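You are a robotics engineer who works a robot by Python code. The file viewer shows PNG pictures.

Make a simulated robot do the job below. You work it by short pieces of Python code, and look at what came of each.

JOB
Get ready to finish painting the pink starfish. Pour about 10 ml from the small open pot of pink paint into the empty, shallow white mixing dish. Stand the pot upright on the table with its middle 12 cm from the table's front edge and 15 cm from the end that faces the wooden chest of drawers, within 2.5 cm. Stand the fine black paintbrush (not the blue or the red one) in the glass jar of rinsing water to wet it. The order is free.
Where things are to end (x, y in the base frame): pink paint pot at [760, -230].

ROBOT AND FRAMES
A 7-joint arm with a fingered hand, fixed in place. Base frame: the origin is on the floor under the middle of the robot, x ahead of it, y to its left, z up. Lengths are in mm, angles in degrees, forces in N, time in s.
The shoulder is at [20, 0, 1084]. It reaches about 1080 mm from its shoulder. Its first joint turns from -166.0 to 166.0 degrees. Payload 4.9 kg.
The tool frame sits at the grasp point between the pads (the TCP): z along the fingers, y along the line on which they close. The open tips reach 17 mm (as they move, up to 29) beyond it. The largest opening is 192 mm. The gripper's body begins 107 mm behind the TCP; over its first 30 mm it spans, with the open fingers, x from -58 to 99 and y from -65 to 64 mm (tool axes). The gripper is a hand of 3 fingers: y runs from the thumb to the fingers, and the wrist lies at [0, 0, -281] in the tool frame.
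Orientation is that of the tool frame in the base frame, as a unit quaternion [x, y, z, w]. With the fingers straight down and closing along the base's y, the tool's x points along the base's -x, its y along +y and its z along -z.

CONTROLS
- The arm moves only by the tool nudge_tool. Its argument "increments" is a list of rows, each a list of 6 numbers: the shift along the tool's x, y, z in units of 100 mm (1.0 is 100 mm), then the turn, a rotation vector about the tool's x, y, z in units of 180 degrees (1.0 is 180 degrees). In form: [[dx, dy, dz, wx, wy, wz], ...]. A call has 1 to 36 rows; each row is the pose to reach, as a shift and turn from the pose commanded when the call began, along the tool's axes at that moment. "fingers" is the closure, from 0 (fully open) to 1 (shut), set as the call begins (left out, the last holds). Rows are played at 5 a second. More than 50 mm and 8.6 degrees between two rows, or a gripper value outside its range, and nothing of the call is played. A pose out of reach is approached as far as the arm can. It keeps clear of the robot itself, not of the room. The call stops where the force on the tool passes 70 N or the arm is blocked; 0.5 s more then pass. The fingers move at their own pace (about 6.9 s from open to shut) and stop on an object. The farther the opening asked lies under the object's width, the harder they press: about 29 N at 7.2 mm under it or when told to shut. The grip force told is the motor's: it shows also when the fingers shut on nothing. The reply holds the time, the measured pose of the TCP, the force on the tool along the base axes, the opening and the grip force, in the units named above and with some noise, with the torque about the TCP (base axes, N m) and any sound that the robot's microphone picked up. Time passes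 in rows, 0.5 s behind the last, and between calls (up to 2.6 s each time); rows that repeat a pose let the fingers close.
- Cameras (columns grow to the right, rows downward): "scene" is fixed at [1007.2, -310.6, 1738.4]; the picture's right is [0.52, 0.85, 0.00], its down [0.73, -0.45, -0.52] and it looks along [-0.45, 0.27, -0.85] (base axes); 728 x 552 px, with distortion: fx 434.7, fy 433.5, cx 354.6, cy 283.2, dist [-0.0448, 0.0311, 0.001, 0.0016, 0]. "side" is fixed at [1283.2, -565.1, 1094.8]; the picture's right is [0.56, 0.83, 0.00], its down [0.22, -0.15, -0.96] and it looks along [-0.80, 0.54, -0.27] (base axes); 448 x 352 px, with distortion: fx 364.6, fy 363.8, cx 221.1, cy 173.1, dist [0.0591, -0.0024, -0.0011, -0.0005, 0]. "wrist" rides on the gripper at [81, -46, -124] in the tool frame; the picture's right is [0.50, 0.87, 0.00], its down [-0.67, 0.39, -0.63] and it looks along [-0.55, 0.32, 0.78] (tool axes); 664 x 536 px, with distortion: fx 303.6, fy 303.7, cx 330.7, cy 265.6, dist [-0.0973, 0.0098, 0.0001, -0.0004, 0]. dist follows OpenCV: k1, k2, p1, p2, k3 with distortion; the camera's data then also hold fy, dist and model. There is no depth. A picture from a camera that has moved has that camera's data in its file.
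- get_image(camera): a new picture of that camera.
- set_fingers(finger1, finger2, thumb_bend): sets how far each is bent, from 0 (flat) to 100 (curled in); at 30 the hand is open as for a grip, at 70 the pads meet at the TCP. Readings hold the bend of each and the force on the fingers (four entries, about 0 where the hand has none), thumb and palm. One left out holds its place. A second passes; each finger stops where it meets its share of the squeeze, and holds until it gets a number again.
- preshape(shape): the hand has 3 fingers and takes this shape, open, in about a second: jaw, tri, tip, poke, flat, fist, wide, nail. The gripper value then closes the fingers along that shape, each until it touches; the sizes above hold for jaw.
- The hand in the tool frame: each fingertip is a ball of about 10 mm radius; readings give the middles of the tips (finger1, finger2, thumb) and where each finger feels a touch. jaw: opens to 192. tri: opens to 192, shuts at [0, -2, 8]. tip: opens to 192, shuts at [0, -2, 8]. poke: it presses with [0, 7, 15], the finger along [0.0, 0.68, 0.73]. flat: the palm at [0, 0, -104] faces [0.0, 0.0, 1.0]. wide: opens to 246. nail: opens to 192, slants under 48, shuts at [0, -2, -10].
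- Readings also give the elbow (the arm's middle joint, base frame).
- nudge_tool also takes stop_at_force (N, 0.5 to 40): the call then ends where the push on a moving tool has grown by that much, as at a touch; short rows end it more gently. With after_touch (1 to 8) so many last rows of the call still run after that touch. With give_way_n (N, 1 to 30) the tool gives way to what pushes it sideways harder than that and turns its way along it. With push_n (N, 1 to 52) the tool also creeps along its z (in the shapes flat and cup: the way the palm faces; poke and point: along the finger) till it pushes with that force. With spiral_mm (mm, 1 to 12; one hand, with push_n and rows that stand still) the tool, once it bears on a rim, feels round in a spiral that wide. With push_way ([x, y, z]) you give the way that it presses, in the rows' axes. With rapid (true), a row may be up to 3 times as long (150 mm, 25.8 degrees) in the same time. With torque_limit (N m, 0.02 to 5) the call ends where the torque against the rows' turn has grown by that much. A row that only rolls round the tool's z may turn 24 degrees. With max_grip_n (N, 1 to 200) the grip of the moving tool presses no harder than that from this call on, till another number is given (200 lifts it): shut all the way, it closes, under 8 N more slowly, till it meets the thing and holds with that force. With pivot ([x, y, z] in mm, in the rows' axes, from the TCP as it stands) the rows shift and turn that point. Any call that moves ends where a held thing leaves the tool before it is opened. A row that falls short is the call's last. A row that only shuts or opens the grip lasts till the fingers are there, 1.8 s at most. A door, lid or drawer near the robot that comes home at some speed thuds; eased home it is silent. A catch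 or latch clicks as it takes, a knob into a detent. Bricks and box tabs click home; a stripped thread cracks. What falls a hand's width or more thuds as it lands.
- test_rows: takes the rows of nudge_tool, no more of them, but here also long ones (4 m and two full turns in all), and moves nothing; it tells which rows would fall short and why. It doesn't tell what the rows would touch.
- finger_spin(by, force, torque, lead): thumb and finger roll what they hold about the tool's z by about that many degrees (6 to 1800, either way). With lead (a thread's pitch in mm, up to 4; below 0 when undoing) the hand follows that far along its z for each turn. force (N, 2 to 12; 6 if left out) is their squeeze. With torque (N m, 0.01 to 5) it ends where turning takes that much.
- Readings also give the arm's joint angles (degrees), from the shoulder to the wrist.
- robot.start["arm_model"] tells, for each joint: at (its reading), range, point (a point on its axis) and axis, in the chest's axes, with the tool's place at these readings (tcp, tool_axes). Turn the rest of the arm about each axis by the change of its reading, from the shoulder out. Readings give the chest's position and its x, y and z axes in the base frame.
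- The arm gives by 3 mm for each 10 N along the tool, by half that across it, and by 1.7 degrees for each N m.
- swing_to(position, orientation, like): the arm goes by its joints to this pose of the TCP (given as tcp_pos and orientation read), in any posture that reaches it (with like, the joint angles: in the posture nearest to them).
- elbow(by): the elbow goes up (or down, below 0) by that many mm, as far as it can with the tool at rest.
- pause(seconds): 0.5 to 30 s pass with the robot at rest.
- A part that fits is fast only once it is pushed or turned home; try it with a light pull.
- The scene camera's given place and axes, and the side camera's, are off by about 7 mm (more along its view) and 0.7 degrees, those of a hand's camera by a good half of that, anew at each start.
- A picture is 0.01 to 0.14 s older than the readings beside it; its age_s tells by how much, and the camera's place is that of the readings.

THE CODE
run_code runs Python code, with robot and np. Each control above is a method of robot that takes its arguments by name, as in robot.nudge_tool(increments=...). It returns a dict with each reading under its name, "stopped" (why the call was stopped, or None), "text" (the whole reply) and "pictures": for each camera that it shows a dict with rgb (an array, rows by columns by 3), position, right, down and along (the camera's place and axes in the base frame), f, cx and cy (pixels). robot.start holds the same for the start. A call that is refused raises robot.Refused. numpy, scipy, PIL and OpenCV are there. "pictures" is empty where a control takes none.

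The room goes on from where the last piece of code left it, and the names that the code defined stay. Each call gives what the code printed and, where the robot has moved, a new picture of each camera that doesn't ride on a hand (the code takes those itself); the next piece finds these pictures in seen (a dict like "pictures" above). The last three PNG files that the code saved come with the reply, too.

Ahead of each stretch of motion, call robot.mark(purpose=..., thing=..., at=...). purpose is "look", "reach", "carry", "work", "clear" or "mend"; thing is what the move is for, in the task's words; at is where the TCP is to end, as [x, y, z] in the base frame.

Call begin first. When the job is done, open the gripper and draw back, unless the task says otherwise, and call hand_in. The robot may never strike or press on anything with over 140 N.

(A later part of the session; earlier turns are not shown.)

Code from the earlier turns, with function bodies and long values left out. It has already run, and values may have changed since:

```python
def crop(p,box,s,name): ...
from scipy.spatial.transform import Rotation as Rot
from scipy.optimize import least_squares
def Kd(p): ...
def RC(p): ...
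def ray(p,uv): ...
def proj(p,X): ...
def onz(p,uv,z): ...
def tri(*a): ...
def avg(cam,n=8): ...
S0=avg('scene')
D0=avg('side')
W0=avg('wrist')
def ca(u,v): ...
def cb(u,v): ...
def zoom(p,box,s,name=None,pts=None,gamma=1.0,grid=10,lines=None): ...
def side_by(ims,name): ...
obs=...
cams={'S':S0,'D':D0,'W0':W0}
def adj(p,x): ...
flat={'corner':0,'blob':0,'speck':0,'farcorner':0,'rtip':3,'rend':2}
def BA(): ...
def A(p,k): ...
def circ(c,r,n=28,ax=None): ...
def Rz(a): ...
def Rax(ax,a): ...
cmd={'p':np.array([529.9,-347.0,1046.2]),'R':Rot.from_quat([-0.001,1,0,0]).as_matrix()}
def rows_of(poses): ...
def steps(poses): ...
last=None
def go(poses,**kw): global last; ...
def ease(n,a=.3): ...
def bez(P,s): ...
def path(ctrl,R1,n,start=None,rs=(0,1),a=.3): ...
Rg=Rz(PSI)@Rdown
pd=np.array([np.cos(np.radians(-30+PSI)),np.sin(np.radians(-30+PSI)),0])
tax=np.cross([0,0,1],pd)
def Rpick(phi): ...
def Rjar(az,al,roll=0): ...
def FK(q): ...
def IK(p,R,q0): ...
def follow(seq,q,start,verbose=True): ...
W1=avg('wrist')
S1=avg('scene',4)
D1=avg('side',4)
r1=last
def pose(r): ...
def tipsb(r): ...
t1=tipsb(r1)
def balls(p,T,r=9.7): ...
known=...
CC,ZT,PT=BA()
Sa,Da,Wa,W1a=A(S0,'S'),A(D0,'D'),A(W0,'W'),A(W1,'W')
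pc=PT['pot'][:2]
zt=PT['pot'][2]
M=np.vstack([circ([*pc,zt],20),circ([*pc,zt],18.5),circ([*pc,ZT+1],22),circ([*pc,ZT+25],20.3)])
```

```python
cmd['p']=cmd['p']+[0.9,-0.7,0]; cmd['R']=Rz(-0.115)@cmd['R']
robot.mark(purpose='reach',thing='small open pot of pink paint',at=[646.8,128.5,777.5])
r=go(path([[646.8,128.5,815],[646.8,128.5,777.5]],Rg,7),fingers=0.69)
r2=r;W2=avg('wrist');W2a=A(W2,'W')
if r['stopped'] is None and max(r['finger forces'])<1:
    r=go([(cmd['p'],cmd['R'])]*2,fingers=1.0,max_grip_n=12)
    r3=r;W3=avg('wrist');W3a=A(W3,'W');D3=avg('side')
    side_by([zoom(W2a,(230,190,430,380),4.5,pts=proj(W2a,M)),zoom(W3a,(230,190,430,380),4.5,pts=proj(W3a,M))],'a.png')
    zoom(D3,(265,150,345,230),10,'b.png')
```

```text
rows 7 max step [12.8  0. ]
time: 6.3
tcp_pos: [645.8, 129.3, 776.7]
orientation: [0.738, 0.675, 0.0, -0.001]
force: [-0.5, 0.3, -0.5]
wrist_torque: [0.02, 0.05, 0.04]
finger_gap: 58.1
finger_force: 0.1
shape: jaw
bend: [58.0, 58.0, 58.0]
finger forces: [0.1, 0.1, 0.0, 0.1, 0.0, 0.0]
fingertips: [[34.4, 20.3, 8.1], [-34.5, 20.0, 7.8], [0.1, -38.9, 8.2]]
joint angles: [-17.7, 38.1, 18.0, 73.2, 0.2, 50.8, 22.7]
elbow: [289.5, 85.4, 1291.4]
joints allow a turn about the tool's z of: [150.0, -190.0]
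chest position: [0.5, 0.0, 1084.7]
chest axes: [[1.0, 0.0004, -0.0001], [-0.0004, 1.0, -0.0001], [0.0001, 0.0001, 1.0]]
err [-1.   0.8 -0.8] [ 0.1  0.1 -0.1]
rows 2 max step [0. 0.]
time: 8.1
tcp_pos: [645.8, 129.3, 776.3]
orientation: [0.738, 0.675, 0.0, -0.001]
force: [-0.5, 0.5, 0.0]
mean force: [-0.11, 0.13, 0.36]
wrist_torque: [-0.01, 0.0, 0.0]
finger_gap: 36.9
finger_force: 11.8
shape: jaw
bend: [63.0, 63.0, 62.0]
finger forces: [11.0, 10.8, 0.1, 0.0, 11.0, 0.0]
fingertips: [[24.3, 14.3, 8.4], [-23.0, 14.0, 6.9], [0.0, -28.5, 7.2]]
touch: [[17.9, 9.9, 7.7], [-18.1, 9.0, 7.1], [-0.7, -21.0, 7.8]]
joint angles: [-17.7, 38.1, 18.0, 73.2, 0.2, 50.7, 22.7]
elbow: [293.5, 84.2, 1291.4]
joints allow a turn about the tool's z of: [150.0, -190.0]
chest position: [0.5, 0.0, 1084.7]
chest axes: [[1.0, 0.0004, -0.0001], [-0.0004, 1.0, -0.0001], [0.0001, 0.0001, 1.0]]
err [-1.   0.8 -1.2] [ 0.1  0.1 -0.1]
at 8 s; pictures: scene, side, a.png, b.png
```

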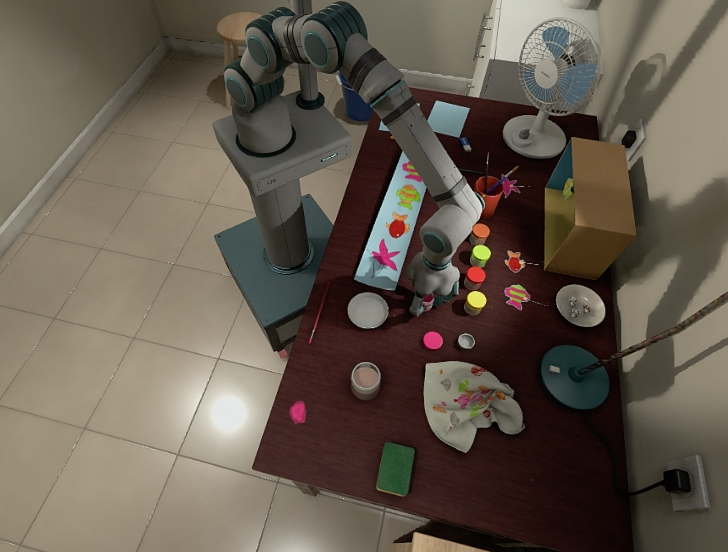

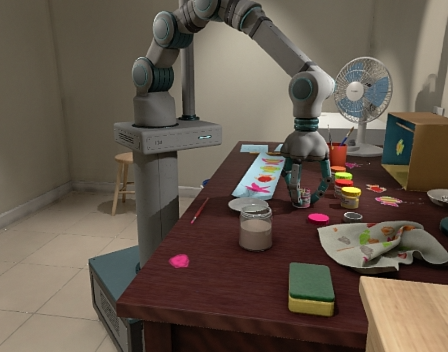

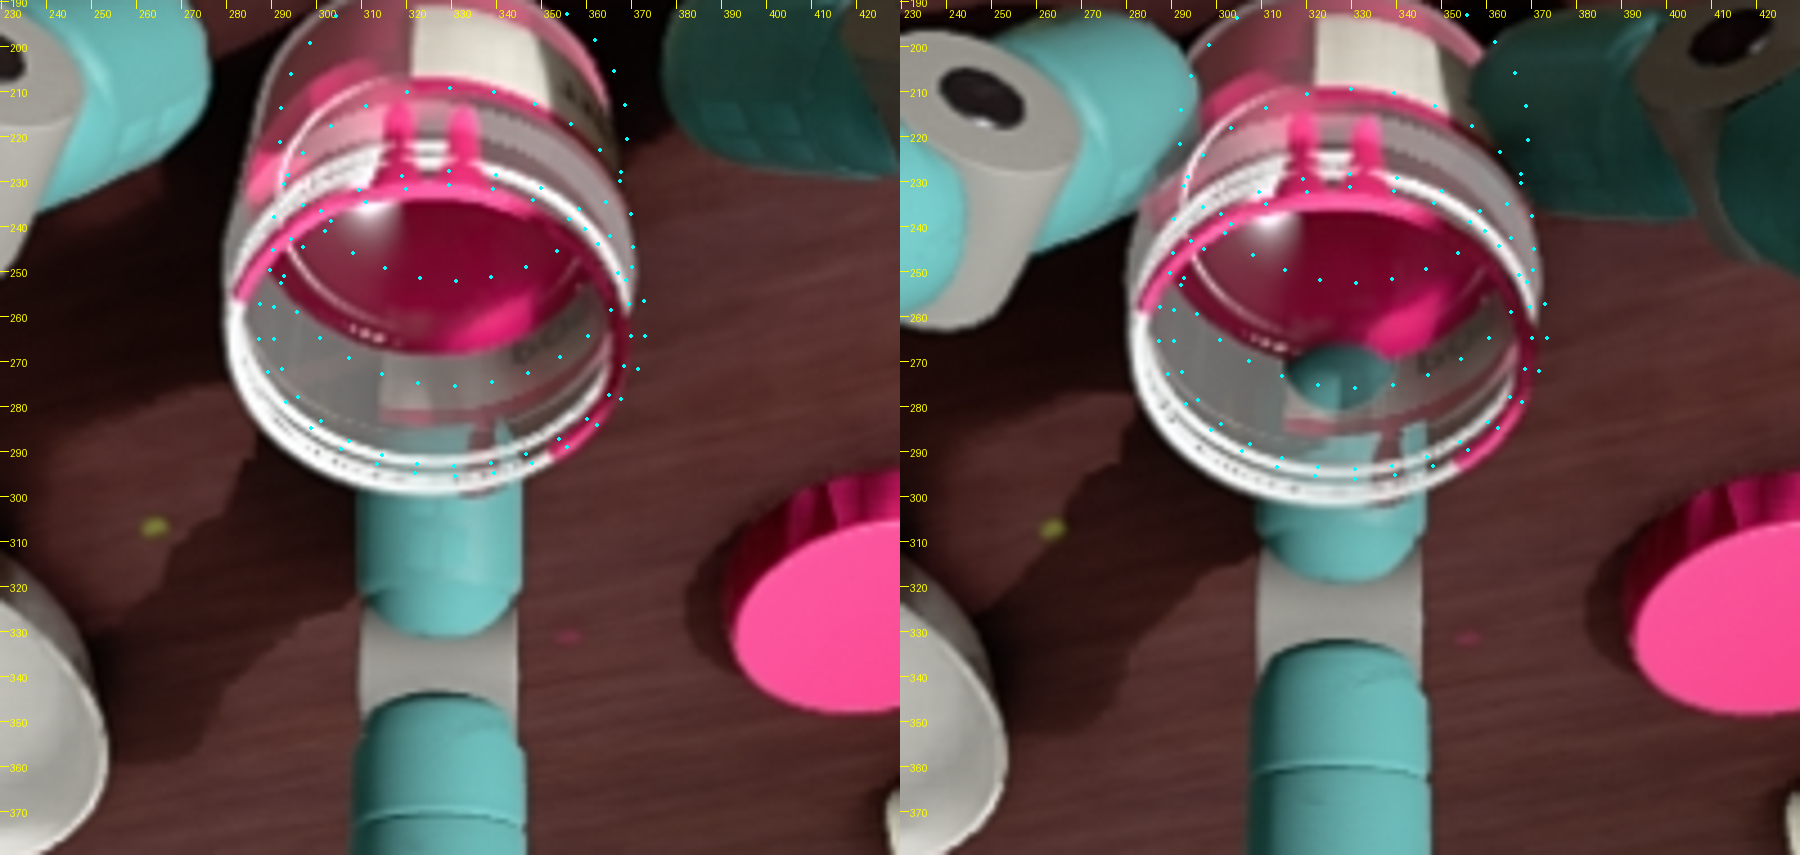

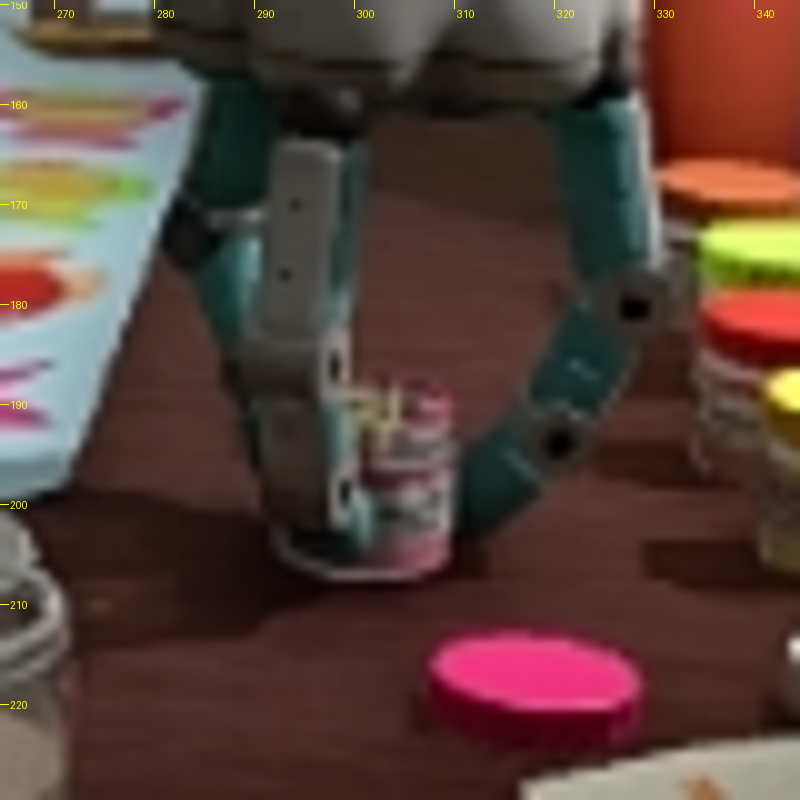

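```python
zoom(W2,(270,175,380,305),9,'a.png',gamma=.8)
zoom(W3,(270,175,380,305),9,'b.png',gamma=.8)
im=W2['rgb'].astype(int)
for v in range(178,303): print(v,im[v,325].tolist(),end=' | ')
```

```text
178 [74, 39, 39] | 179 [72, 37, 37] | 180 [70, 35, 36] | 181 [65, 31, 32] | 182 [56, 26, 26] | 183 [56, 32, 31] | 184 [108, 88, 88] | 185 [142, 114, 117] | 186 [146, 96, 105] | 187 [154, 85, 100] | 188 [162, 84, 101] | 189 [161, 84, 100] | 190 [154, 91, 101] | 191 [186, 148, 148] | 192 [200, 182, 174] | 193 [199, 190, 178] | 194 [197, 190, 177] | 195 [200, 193, 180] | 196 [204, 197, 184] | 197 [206, 200, 186] | 198 [209, 203, 190] | 199 [208, 202, 189] | 200 [208, 202, 189] | 201 [210, 204, 190] | 202 [210, 204, 191] | 203 [211, 206, 192] | 204 [214, 207, 194] | 205 [224, 208, 199] | 206 [242, 193, 199] | 207 [209, 107, 138] | 208 [195, 49, 101] | 209 [204, 51, 106] | 210 [203, 72, 115] | 211 [192, 86, 118] | 212 [205, 117, 140] | 213 [215, 139, 157] | 214 [208, 140, 155] | 215 [198, 139, 152] | 216 [183, 136, 145] | 217 [170, 134, 140] | 218 [164, 136, 140] | 219 [136, 111, 114] | 220 [127, 108, 110] | 221 [192, 182, 182] | 222 [245, 241, 241] | 223 [202, 199, 198] | 224 [170, 167, 166] | 225 [243, 239, 239] | 226 [243, 235, 236] | 227 [192, 169, 174] | 228 [128, 75, 91] | 229 [168, 73, 108] | 230 [234, 100, 157] | 231 [252, 101, 170] | 232 [252, 100, 171] | 233 [241, 94, 158] | 234 [166, 35, 86] | 235 [114, 0, 38] | 236 [108, 5, 35] | 237 [107, 7, 35] | 238 [108, 8, 36] | 239 [108, 8, 36] | 240 [108, 8, 36] | 241 [110, 9, 38] | 242 [112, 8, 39] | 243 [114, 9, 41] | 244 [116, 9, 42] | 245 [117, 9, 42] | 246 [118, 8, 42] | 247 [119, 8, 43] | 248 [119, 9, 44] | 249 [119, 9, 44] | 250 [120, 9, 45] | 251 [120, 9, 46] | 252 [121, 9, 46] | 253 [122, 10, 46] | 254 [123, 9, 46]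 | 255 [125, 8, 48] | 256 [127, 7, 48] | 257 [128, 7, 49] | 258 [130, 15, 53] | 259 [132, 24, 57] | 260 [133, 32, 61] | 261 [131, 34, 61] | 262 [129, 31, 59] | 263 [130, 29, 59] | 264 [130, 25, 58] | 265 [130, 18, 56] | 266 [127, 13, 53] | 267 [120, 16, 52] | 268 [124, 50, 73] | 269 [135, 97, 105] | 270 [125, 110, 109] | 271 [119, 112, 109] | 272 [118, 113, 109] | 273 [120, 114, 110] | 274 [121, 114, 111] | 275 [124, 117, 113] | 276 [126, 118, 114] | 277 [130, 121, 116] | 278 [134, 125, 121] | 279 [142, 130, 126] | 280 [150, 129, 128] | 281 [142, 105, 110] | 282 [145, 98, 106] | 283 [144, 100, 108] | 284 [136, 112, 117] | 285 [126, 129, 130] | 286 [117, 138, 136] | 287 [113, 142, 140] | 288 [113, 144, 142] | 289 [113, 143, 141] | 290 [119, 143, 142] | 291 [181, 198, 196] | 292 [217, 229, 227] | 293 [191, 206, 205] | 294 [144, 164, 163] | 295 [182, 199, 197] | 296 [220, 230, 229] | 297 [224, 231, 230] | 298 [232, 242, 241] | 299 [199, 222, 220] | 300 [139, 181, 180] | 301 [108, 168, 167] | 302 [105, 174, 172] |
at 8 s; pictures: a.png, b.png
```

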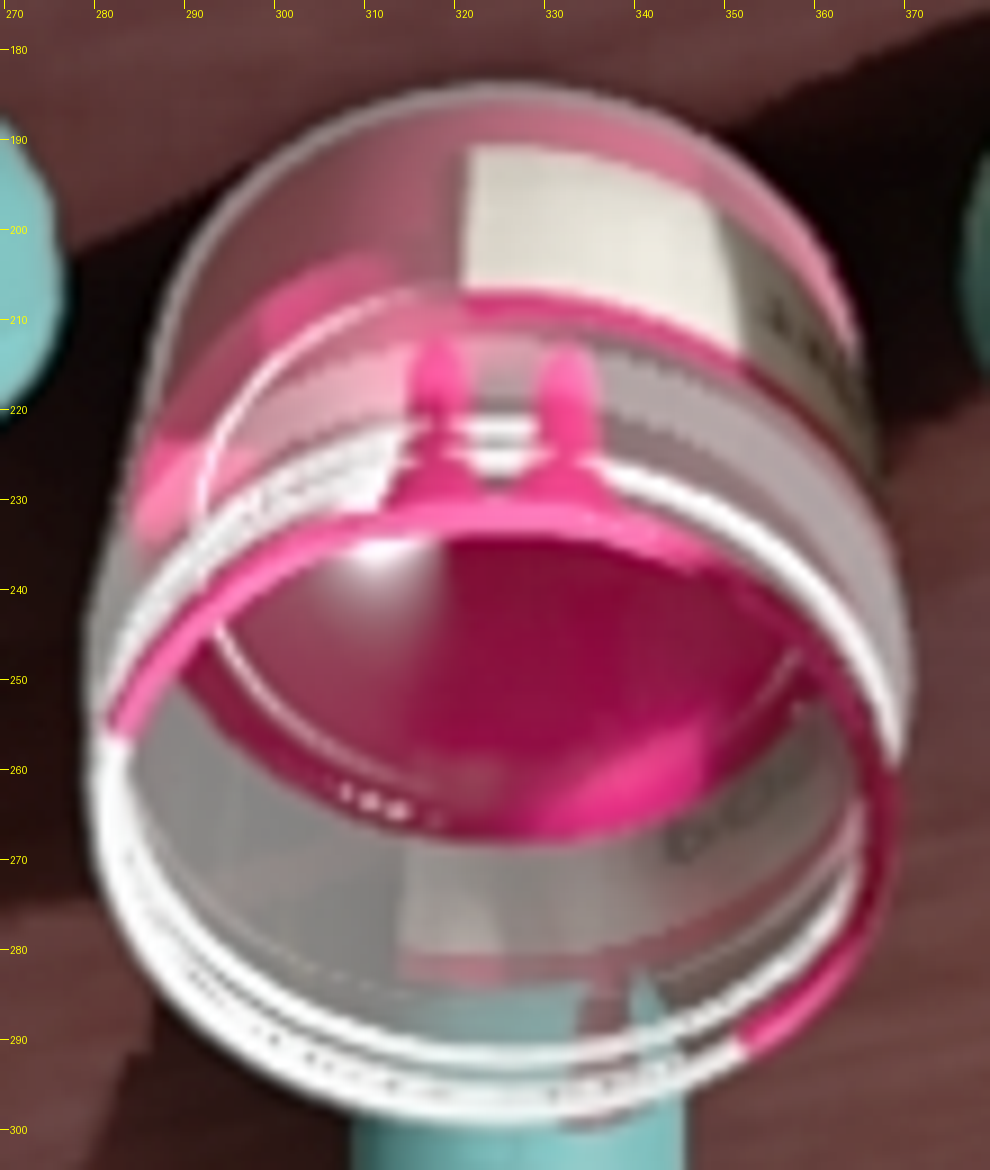

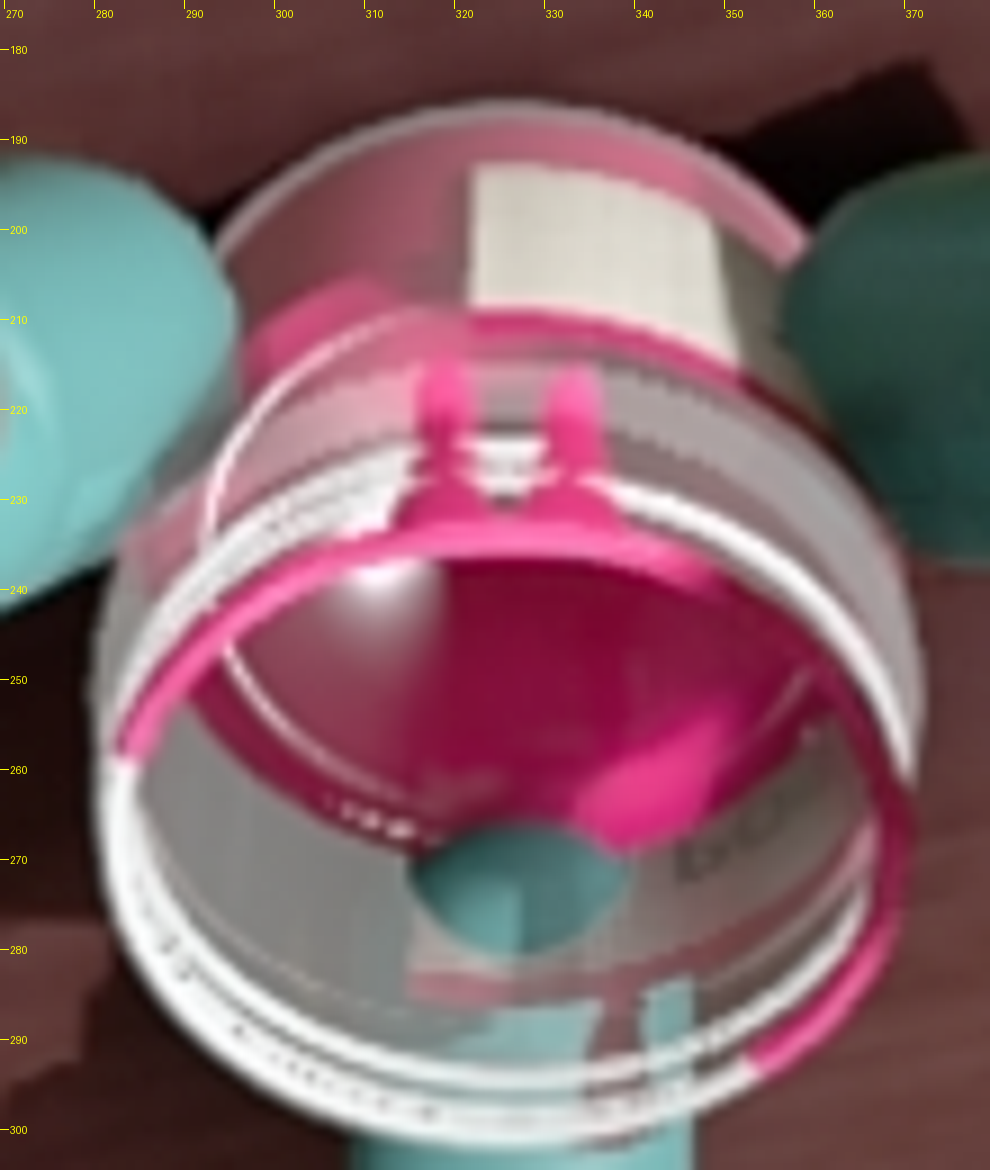

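```python
print(proj(W2a,PT['speck']),'seen',(264,306.7)); print(W2['position'],W3['position'],onz(W2a,(264,306.7),ZT)-PT['speck'], onz(W2a,(356,331),ZT)-onz(W1a,(354.6,272.8),ZT))
def fitc(p,pts,z):
    X=np.array([onz(p,u,z) for u in pts])[:,:2]
    s=least_squares(lambda x:np.linalg.norm(X-x[:2],axis=1)-x[2],[*X.mean(0),20]); return s.x.round(2).tolist(),round(float(s.fun.std()),2)
rim=[(325,231.7),(281.8,262),(367.5,265),(325,297.6),(300,237.5),(283,255),(353,290),(365,278),(300,291.5)]
pe=[(289.5,251),(300,260.7),(310,265.7),(325,268.3),(340,266),(352,260),(360,252),(310,203),(300,208)]
men=[(315,207),(300,214.5),(292,231),(294,245),(300,253),(310,259.5),(357,249)]
bot=[(325,183.6),(300,192.5),(288.5,208),(350,192),(364,210)]
for z in(790,791,792,793): print('rim',z,fitc(W2a,rim,z))
for z in(770,771,772,773,774): print('paint',z,fitc(W2a,pe,z),fitc(W2a,men,z))
for z in(750,752,754): print('bot',z,fitc(W2a,bot,z))
rim1=[(333.5,169.3),(302.5,196),(365.7,199),(334,226.5),(310,177.5),(358,217.5),(310,216.5)]
pe1=[(305.5,195),(310,201),(320,207.5),(333,210.1),(347,207.5),(355,202.5),(361,195.5),(321,155.3)]
for z in(790,791,792,793): print('rim1',z,fitc(W1a,rim1,z))
for z in(770,771,772,773,774): print('paint1',z,fitc(W1a,pe1,z))
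rim3=[(326,234.2),(282.8,264),(368.7,268),(326,300.2),(300,240.7),(284,257),(354,293),(366,280),(300,293.3)]
for z in(791,792,793,794): print('rim3',z,fitc(W3a,rim3,z))
```

```text
[[264.6 303.8]] seen (264, 306.7)
[605.4 212.2 901.6] [605.3 212.1 901.1] [ 0.5 -3.1 -0. ] [ 1.6 -2.9  0. ]
rim 790 ([645.73, 124.9, 20.26], 0.21)
rim 791 ([645.42, 125.65, 20.08], 0.2)
rim 792 ([645.1, 126.4, 19.9], 0.2)
rim 793 ([644.78, 127.15, 19.71], 0.2)
paint 770 ([643.86, 128.42, 20.82], 0.11) ([644.34, 129.32, 17.96], 0.17)
paint 771 ([643.61, 129.02, 20.67], 0.11) ([644.08, 129.92, 17.82], 0.17)
paint 772 ([643.35, 129.63, 20.51], 0.11) ([643.82, 130.53, 17.69], 0.16)
paint 773 ([643.09, 130.24, 20.35], 0.11) ([643.56, 131.13, 17.55], 0.16)
paint 774 ([642.84, 130.85, 20.19], 0.11) ([643.3, 131.73, 17.41], 0.16)
bot 750 ([644.79, 126.85, 22.41], 0.16)
bot 752 ([644.33, 127.93, 22.11], 0.16)
bot 754 ([643.87, 129.0, 21.82], 0.16)
rim1 790 ([647.85, 126.53, 19.82], 0.31)
rim1 791 ([647.64, 126.97, 19.7], 0.3)
rim1 792 ([647.42, 127.42, 19.59], 0.3)
rim1 793 ([647.2, 127.86, 19.47], 0.3)
paint1 770 ([646.7, 128.32, 20.78], 0.24)
paint1 771 ([646.51, 128.71, 20.67], 0.24)
paint1 772 ([646.32, 129.1, 20.56], 0.24)
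paint1 773 ([646.13, 129.49, 20.46], 0.24)
paint1 774 ([645.94, 129.88, 20.35], 0.23)
rim3 791 ([646.31, 124.73, 20.22], 0.18)
rim3 792 ([645.98, 125.48, 20.04], 0.18)
rim3 793 ([645.65, 126.24, 19.85], 0.18)
rim3 794 ([645.32, 127.0, 19.67], 0.18)
at 8 s; pictures: none, as the robot has not moved
```

```python
c2=np.array([645.15,126.3])
def zat(p,uv,c,r,near=True):
    o,v=ray(p,uv); a=v[:2]@v[:2]; b=2*v[:2]@(o[:2]-c); cc=(o[:2]-c)@(o[:2]-c)-r*r
    t=(-b+(-1 if near else 1)*np.sqrt(b*b-4*a*cc))/(2*a); return round(float((o+t*v)[2]),1)
print('outer bottom',zat(W2a,(325,183.6),c2,22.5),'paint bottom',zat(W2a,(325,185.8),c2,21.2),'label',zat(W2a,(325,190.8),c2,22.6),zat(W2a,(325,206.7),c2,22.6),'shoulder',zat(W2a,(325,211.7),c2,22.5),zat(W2a,(325,219.5),c2,20.7),'paint far',zat(W2a,(325,268.3),c2,21.2,False),'far shoulder',zat(W2a,(325,280.5),c2,21.2,False),zat(W2a,(325,285),c2,19.2,False))
def vox(prof,H=42,zb=1.8):
    g=np.arange(-22,22,.4)+.2; z=np.arange(zb,H,.4)+.2
    X,Z=np.meshgrid(g,z,indexing='ij'); R=prof(Z); w=2*np.sqrt(np.clip(R**2-X**2,0,None))*.16/1000
    return X,Z,w,float(prof(np.array(H*1.))),H
def cap(m,th,head=0):
    X,Z,w,rl,H=m; t=np.radians(th); return w[Z*np.cos(t)-X*np.sin(t)<=H*np.cos(t)-rl*np.sin(t)+head].sum()
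mN=vox(lambda z:np.interp(z,[0,29,33,42],[21.2,21.2,19.2,19.2])); mC=vox(lambda z:21.2+0*z); mS=vox(lambda z:19.2+0*z)
print('V0',mN[2][mN[1]<16.8].sum())
for th in range(44,78,2): print(th,round(cap(mN,th),1),round(cap(mC,th),1),round(cap(mS,th),1),'+2mm head',round(cap(mN,th,2),1))
print('dish in W2/W1',fitc(W1a,[(269,295),(262,313),(245,323),(220,325.8),(195,322),(260,272),(245,256),(153.5,274),(165,303)],765))
```

```text
outer bottom 748.2 paint bottom 748.1 label 757.4 774.8 shoulder 779.4 783.3 paint far 766.4 far shoulder 777.0 782.9
V0 20.902899838058485
44 29.8 27.9 25.1 +2mm head 33.5
46 28.0 25.9 23.5 +2mm head 31.7
48 26.1 23.9 21.9 +2mm head 29.9
50 24.2 22.0 20.2 +2mm head 28.0
52 22.4 20.1 18.6 +2mm head 26.1
54 20.7 18.4 17.1 +2mm head 24.3
56 19.0 16.7 15.6 +2mm head 22.5
58 17.4 15.1 14.1 +2mm head 20.9
60 15.9 13.6 12.7 +2mm head 19.2
62 14.4 12.2 11.4 +2mm head 17.7
64 13.0 10.8 10.2 +2mm head 16.2
66 11.7 9.6 9.0 +2mm head 14.8
68 10.5 8.4 7.9 +2mm head 13.4
70 9.3 7.2 6.8 +2mm head 12.1
72 8.1 6.1 5.8 +2mm head 10.9
74 7.1 5.1 4.9 +2mm head 9.7
76 6.0 4.2 3.9 +2mm head 8.6
dish in W2/W1 ([589.61, -10.77, 52.62], 0.98)
at 8 s; pictures: none, as the robot has not moved
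```

```python
grip_p=cmd['p'].copy()
dish=np.array([589.4,-8.5,765])
def pourpose(th,back=7):
    Rt=Rax(tax,th); lip=dish-pd*back; lip[2]=np.interp(th,[0,45,56,66],[825,806,799,796])
    return lip-Rt@(pd*20.7+np.array([0,0,16.5])),Rt@Rg
p45,R45=pourpose(45)
robot.mark(purpose='carry',thing='pot of pink paint to the white mixing dish',at=p45.round(1).tolist())
ps=path([grip_p+[0,0,55],p45-pd*45+[0,0,18],p45],Rg,16)
tt=np.r_[np.zeros(5),ease(11,.4)*45]
ps=[(p,Rax(tax,t)@Rg) for (p,_),t in zip(ps,tt)]
r=go(ps)
def look(tag='a',n=4):
    w,s,d_=avg('wrist',n),avg('scene',n),avg('side',n)
    side_by([zoom(w,(190,130,430,370),4,grid=20),zoom(s,(335,275,410,345),9,grid=20)],tag+'.png')
    zoom(d_,(205,150,295,225),9,tag+'2.png')
    return A(w,'W'),A(s,'S'),A(d_,'D')
L45=look()
```

```text
rows 16 max step [12.8  6.8]
time: 11.6
tcp_pos: [606.9, 21.3, 805.9]
orientation: [0.68, 0.625, 0.373, -0.086]
force: [-0.2, -0.4, -0.4]
wrist_torque: [0.04, 0.01, 0.01]
finger_gap: 36.9
finger_force: 12.0
shape: jaw
bend: [63.0, 63.0, 62.0]
finger forces: [10.6, 10.8, 0.1, 0.0, 11.0, 0.1]
fingertips: [[24.3, 14.3, 8.4], [-23.0, 14.0, 6.9], [0.0, -28.5, 7.2]]
touch: [[18.0, 9.6, 8.4], [-18.0, 8.3, 7.5], [-1.3, -20.9, 7.7]]
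joint angles: [13.7, 19.9, 32.3, 85.5, 66.4, 46.1, -59.1]
elbow: [242.7, -51.4, 1333.3]
joints allow a turn about the tool's z of: [230.0, -120.0]
chest position: [0.5, -0.1, 1084.7]
chest axes: [[1.0, 0.0004, -0.0001], [-0.0004, 1.0, 0.0], [0.0001, 0.0, 1.0]]
err [-1.6  2.5 -3.1] [0.2 0.2 0.3]
at 12 s; pictures: scene, side, a.png, a2.png
```

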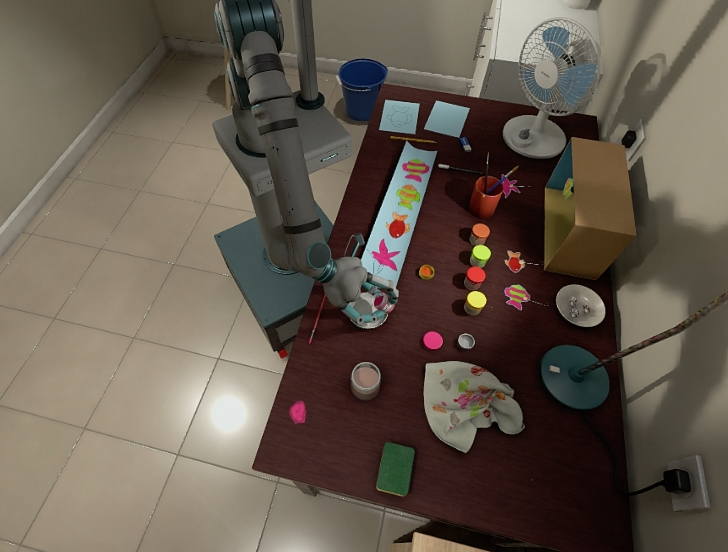

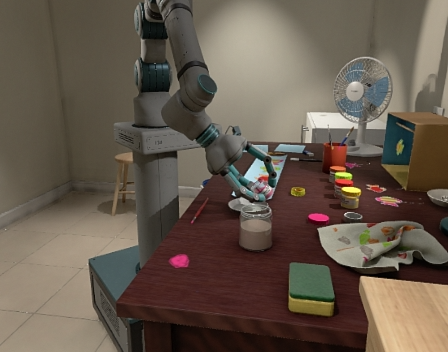

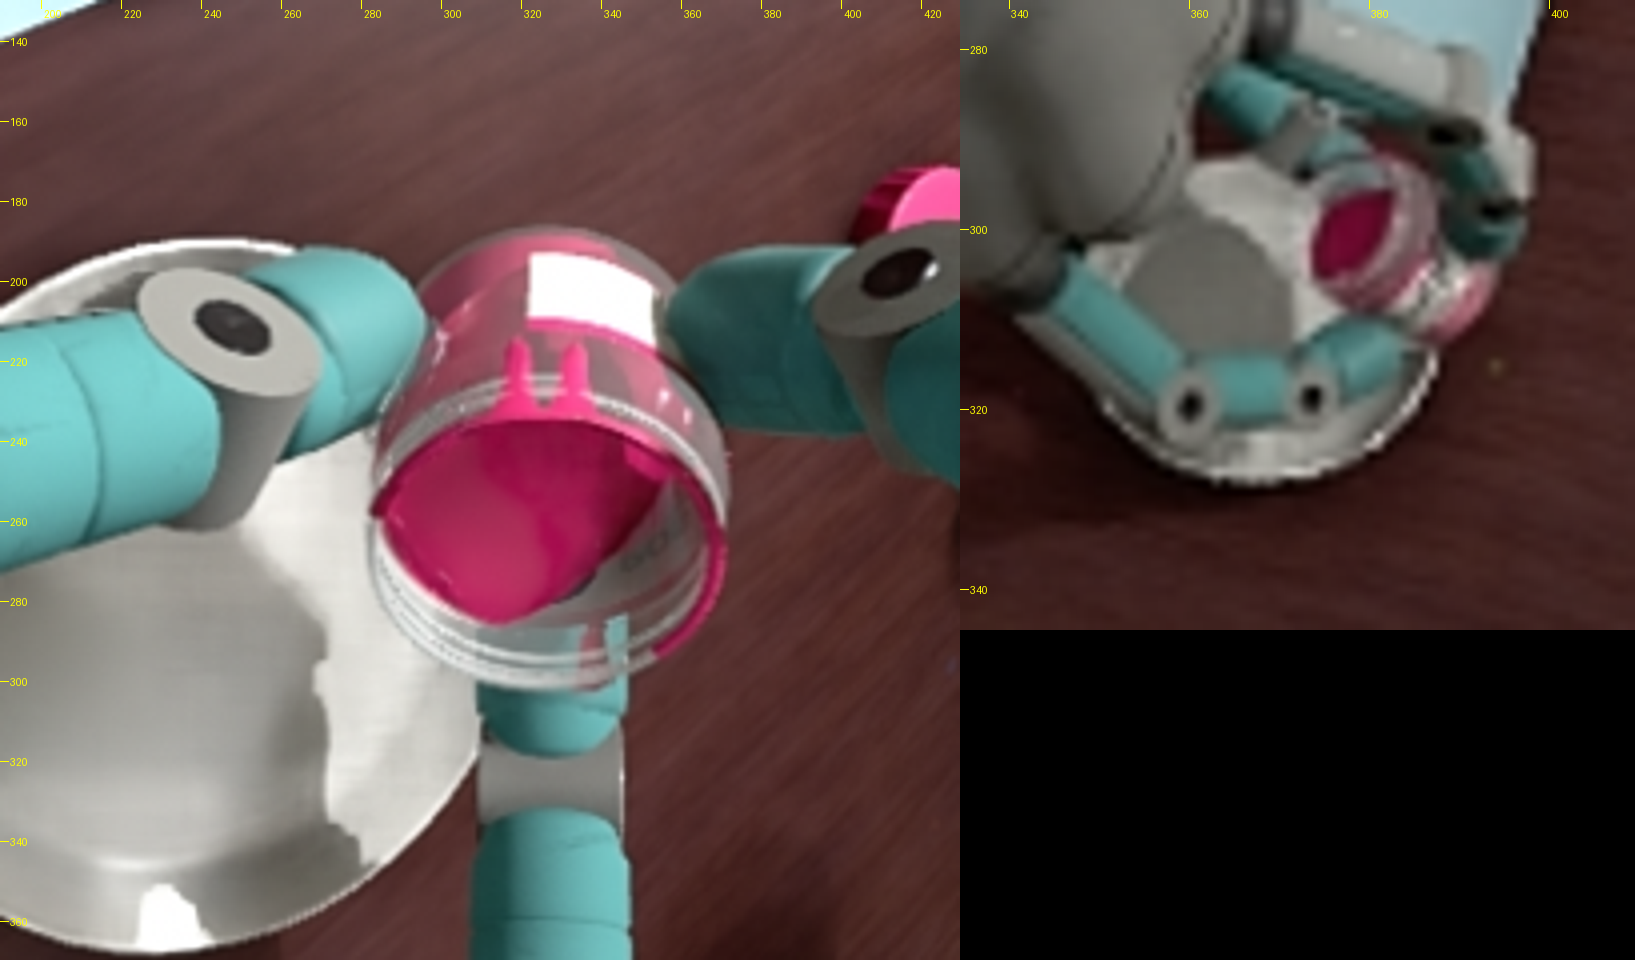

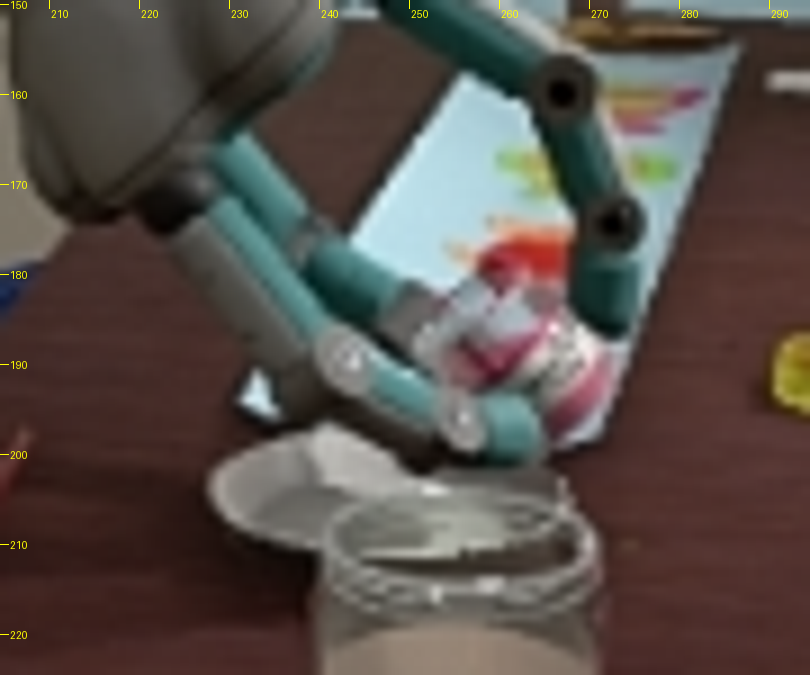

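```python
rimc=RC(W3a)@(np.array([645.4,126.8,793.7])-W3a['position']); axc=RC(W3a)@np.array([0,0,1.])
prof=lambda z:np.interp(z,[0,29,33,42],[21.2,21.2,19.2,19.2])
def potpose(w): 
    ax=RC(w).T@axc; ax/=np.linalg.norm(ax); c=w['position']+RC(w).T@rimc; return c-42*ax,ax
def wallpt(w,uv):
    b,ax=potpose(w); o,v=ray(w,uv); t=np.arange(100,220,.05); X=o+t[:,None]*v; z=(X-b)@ax; rr=np.linalg.norm(X-b-z[:,None]*ax,axis=1)
    ins=np.where((rr<prof(z))&(z>1.8)&(z<42))[0]; return X[ins[-1]],z[ins[-1]]
def volat(w,uv):
    b,ax=potpose(w); th=np.arccos(ax[2]); P_,z=wallpt(w,uv); X,Z,ww,rl,H=mN
    lipz=H*np.cos(th)-rl*np.sin(th)
    return 'z_in_pot %.1f  head %.1f  vol %.1f'%(z,P_[2]-b[2]-lipz,ww[Z*np.cos(th)-X*np.sin(th)<=P_[2]-b[2]].sum())
def contour(w,V):
    b,ax=potpose(w); th=np.arccos(ax[2]); X,Z,ww,rl,H=mN; hh=(Z*np.cos(th)-X*np.sin(th)).ravel(); i=np.argsort(hh); lv=np.interp(V,np.cumsum(ww.ravel()[i]),hh[i])
    e1=ax*ax[2]-[0,0,1]; e1/=np.linalg.norm(e1); e2=np.cross(ax,e1); out=[]; z=np.arange(1.8,42,.1)
    for a in np.linspace(0,2*np.pi,50):
        f=z*np.cos(th)-prof(z)*np.cos(a)*np.sin(th)-lv
        if f[0]<0<f[-1]: zz=z[np.argmin(abs(f))]; out.append(b+zz*ax+prof(zz)*(np.cos(a)*e1+np.sin(a)*e2))
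    return np.array(out)
w=L45[0]; print(np.degrees(np.arccos(potpose(w)[1][2])))
for uv in [(355,252),(345,263),(330,278),(315,285.5),(300,279)]: print(uv,volat(w,uv))
zoom(w,(270,175,380,305),9,'a.png',pts=proj(w,contour(w,21)),gamma=.8)
```

```text
44.94561057294403
(355, 252) z_in_pot 9.0  head -4.8  vol 20.3
(345, 263) z_in_pot 13.3  head -7.0  vol 16.6
(330, 278) z_in_pot 23.3  head -6.0  vol 18.4
(315, 285.5) z_in_pot 32.0  head -3.8  vol 22.2
(300, 279) z_in_pot 32.0  head -6.9  vol 17.0
at 12 s; pictures: a.png
```

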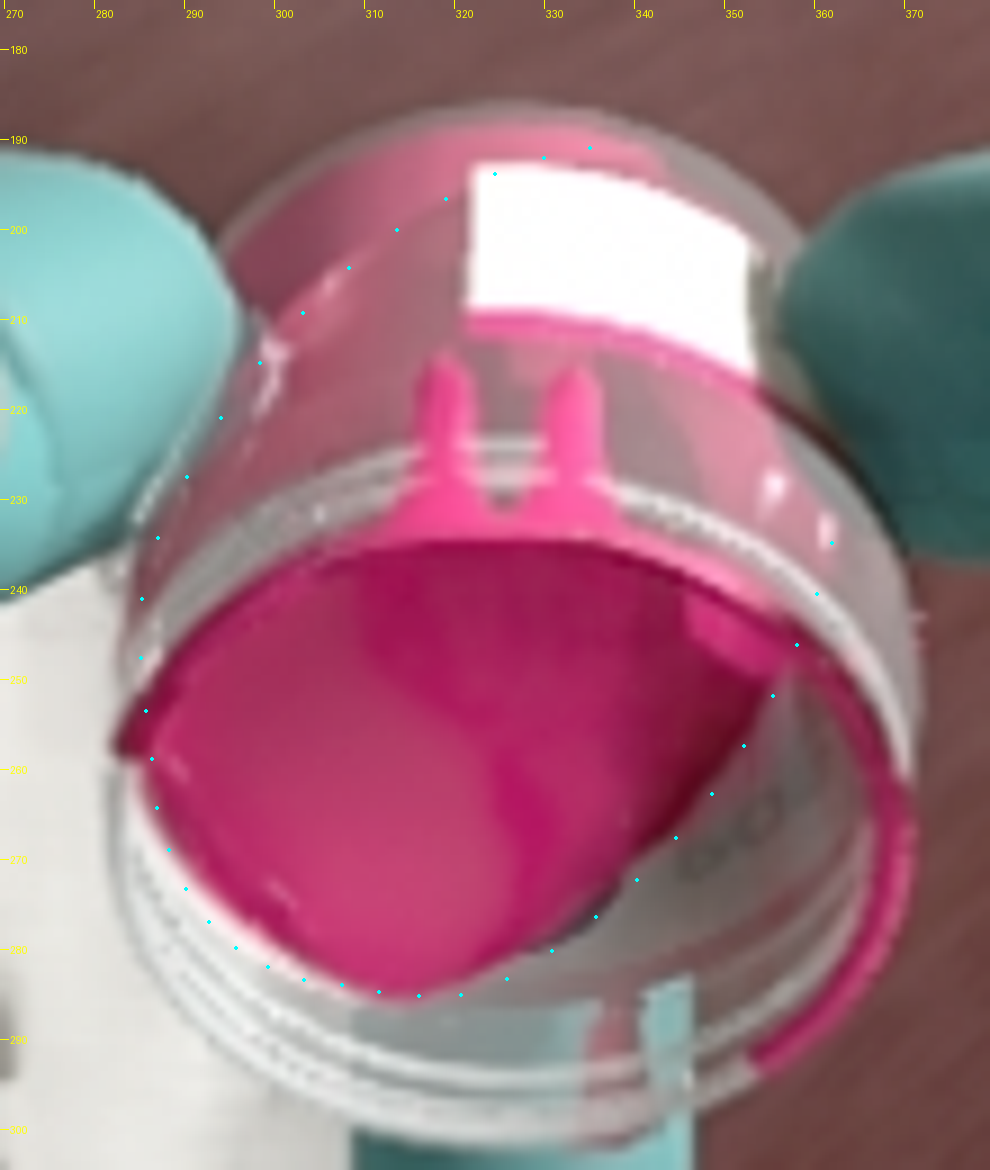

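```python
robot.mark(purpose='work',thing='pour about 10 ml of pink paint into the white mixing dish',at=pourpose(68)[0].round(1).tolist())
def pp(th):
    p,R=pourpose(th); return p+np.array([0,0,np.interp(th,[45,55],[0,3])]),R
r=go([pp(45+17*s) for s in ease(12,.3)])
L62=look(n=2)
zoom(L62[0],(270,175,380,305),8,'c.png',pts=proj(L62[0],contour(L62[0],17)),gamma=.8)
```

```text
rows 12 max step [0.4 2. ]
time: 14.8
tcp_pos: [606.4, 18.5, 810.3]
orientation: [0.631, 0.58, 0.503, -0.114]
force: [0.4, -0.3, -0.6]
wrist_torque: [-0.02, 0.02, 0.02]
finger_gap: 36.9
finger_force: 11.5
shape: jaw
bend: [63.0, 63.0, 62.0]
finger forces: [10.7, 10.8, 0.0, 0.1, 11.2, 0.0]
fingertips: [[24.3, 14.3, 8.4], [-23.0, 14.0, 6.9], [0.0, -28.5, 7.2]]
touch: [[17.9, 10.7, 8.4], [-18.1, 8.9, 7.9], [-0.9, -20.8, 7.9]]
joint angles: [21.7, 26.2, 34.8, 83.0, 82.5, 60.3, -78.6]
elbow: [257.7, -96.2, 1300.2]
joints allow a turn about the tool's z of: [250.0, -100.0]
chest position: [0.5, -0.1, 1084.7]
chest axes: [[1.0, 0.0004, -0.0001], [-0.0004, 1.0, 0.0], [0.0001, 0.0, 1.0]]
err [-0.9  1.4 -0.4] [0.2 0.1 0.3]
at 15 s; pictures: scene, side, a.png, a2.png, c.png
```

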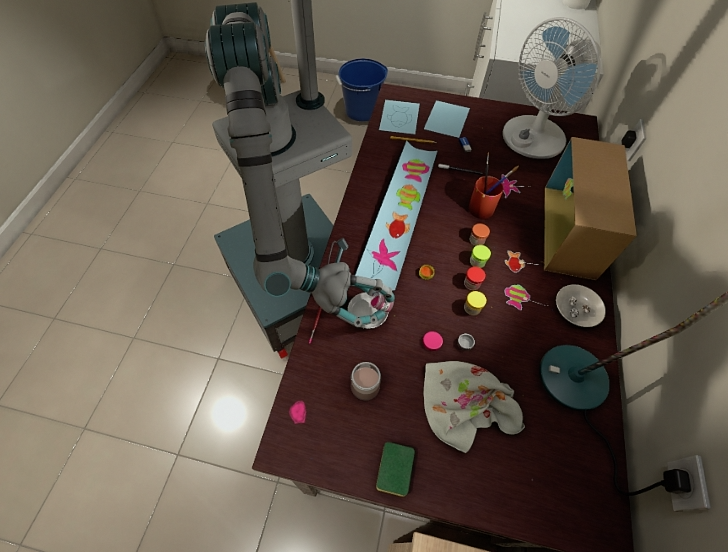

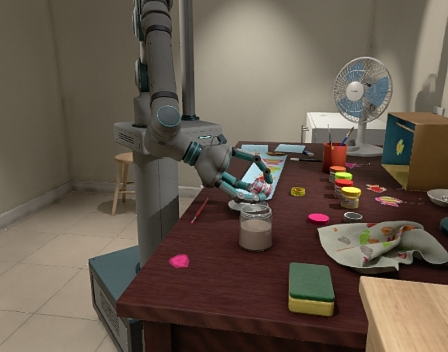

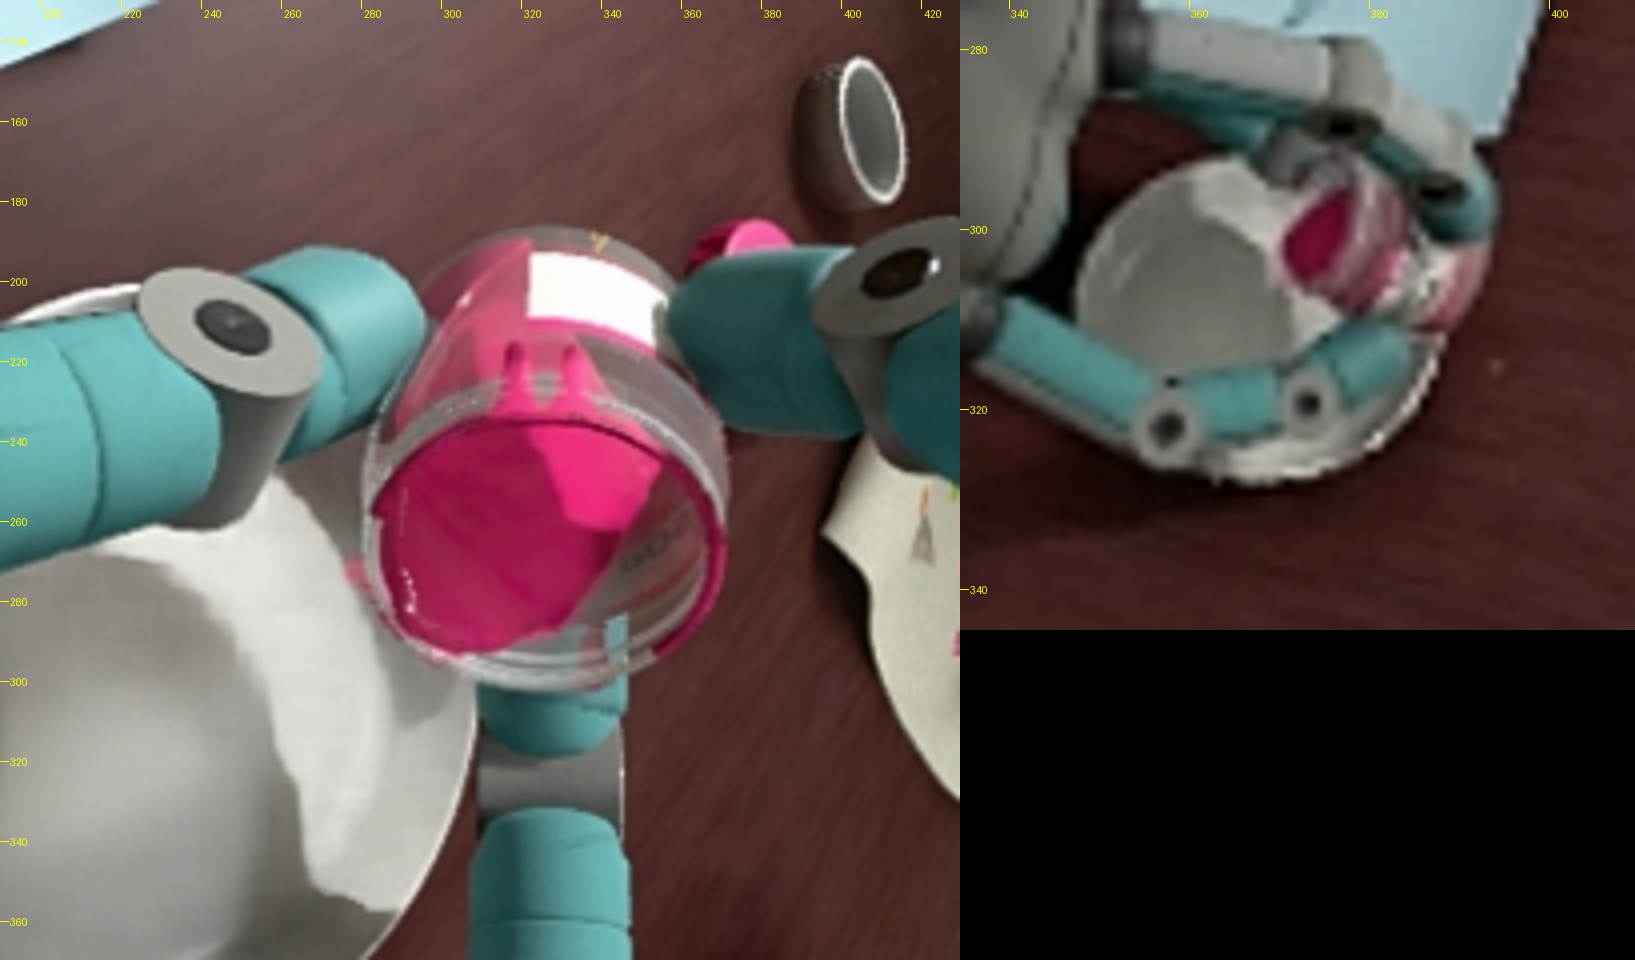

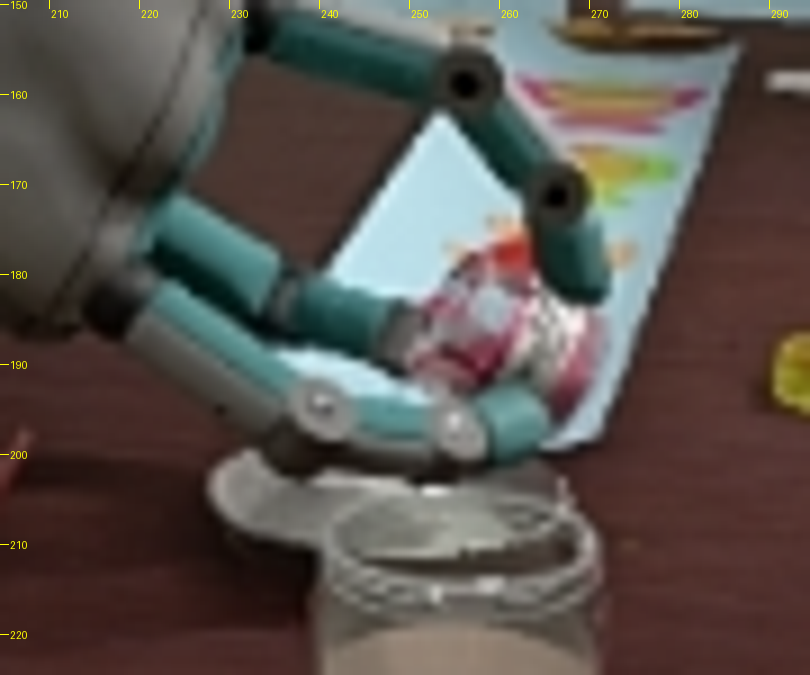

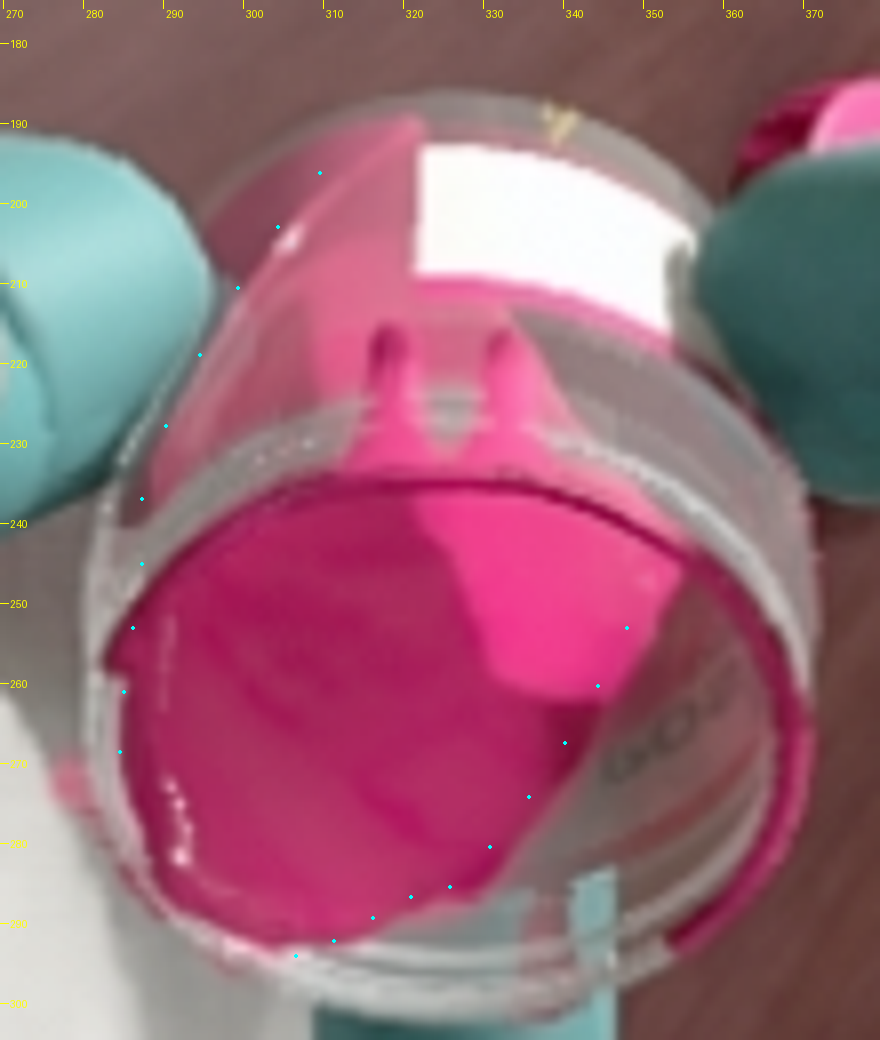

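```python
w=L62[0]
for uv in [(354,247),(348,260),(340,274),(333,283)]: print(uv,volat(w,uv))
b,ax=potpose(w); e1=ax*ax[2]-[0,0,1]; e1/=np.linalg.norm(e1); lip=b+42*ax+20.7*e1; print(lip,proj(w,[lip,lip-[0,0,10],lip-[0,0,25],lip-[0,0,45]]))
L=look(n=1)
zoom(L[0],(250,175,380,305),8,'c.png',pts=proj(L[0],contour(L[0],20)),gamma=.8)
```

```text
(354, 247) z_in_pot 3.6  head 4.8  vol 22.6
(348, 260) z_in_pot 11.8  head 4.3  vol 21.7
(340, 274) z_in_pot 21.3  head 4.1  vol 21.3
(333, 283) z_in_pot 27.6  head 3.6  vol 20.4
[593.8  -4.9 798.5] [[288.9 286.6]
 [275.6 286.7]
 [257.7 286.8]
 [237.1 286.9]]
at 18 s; pictures: a.png, a2.png, c.png
```

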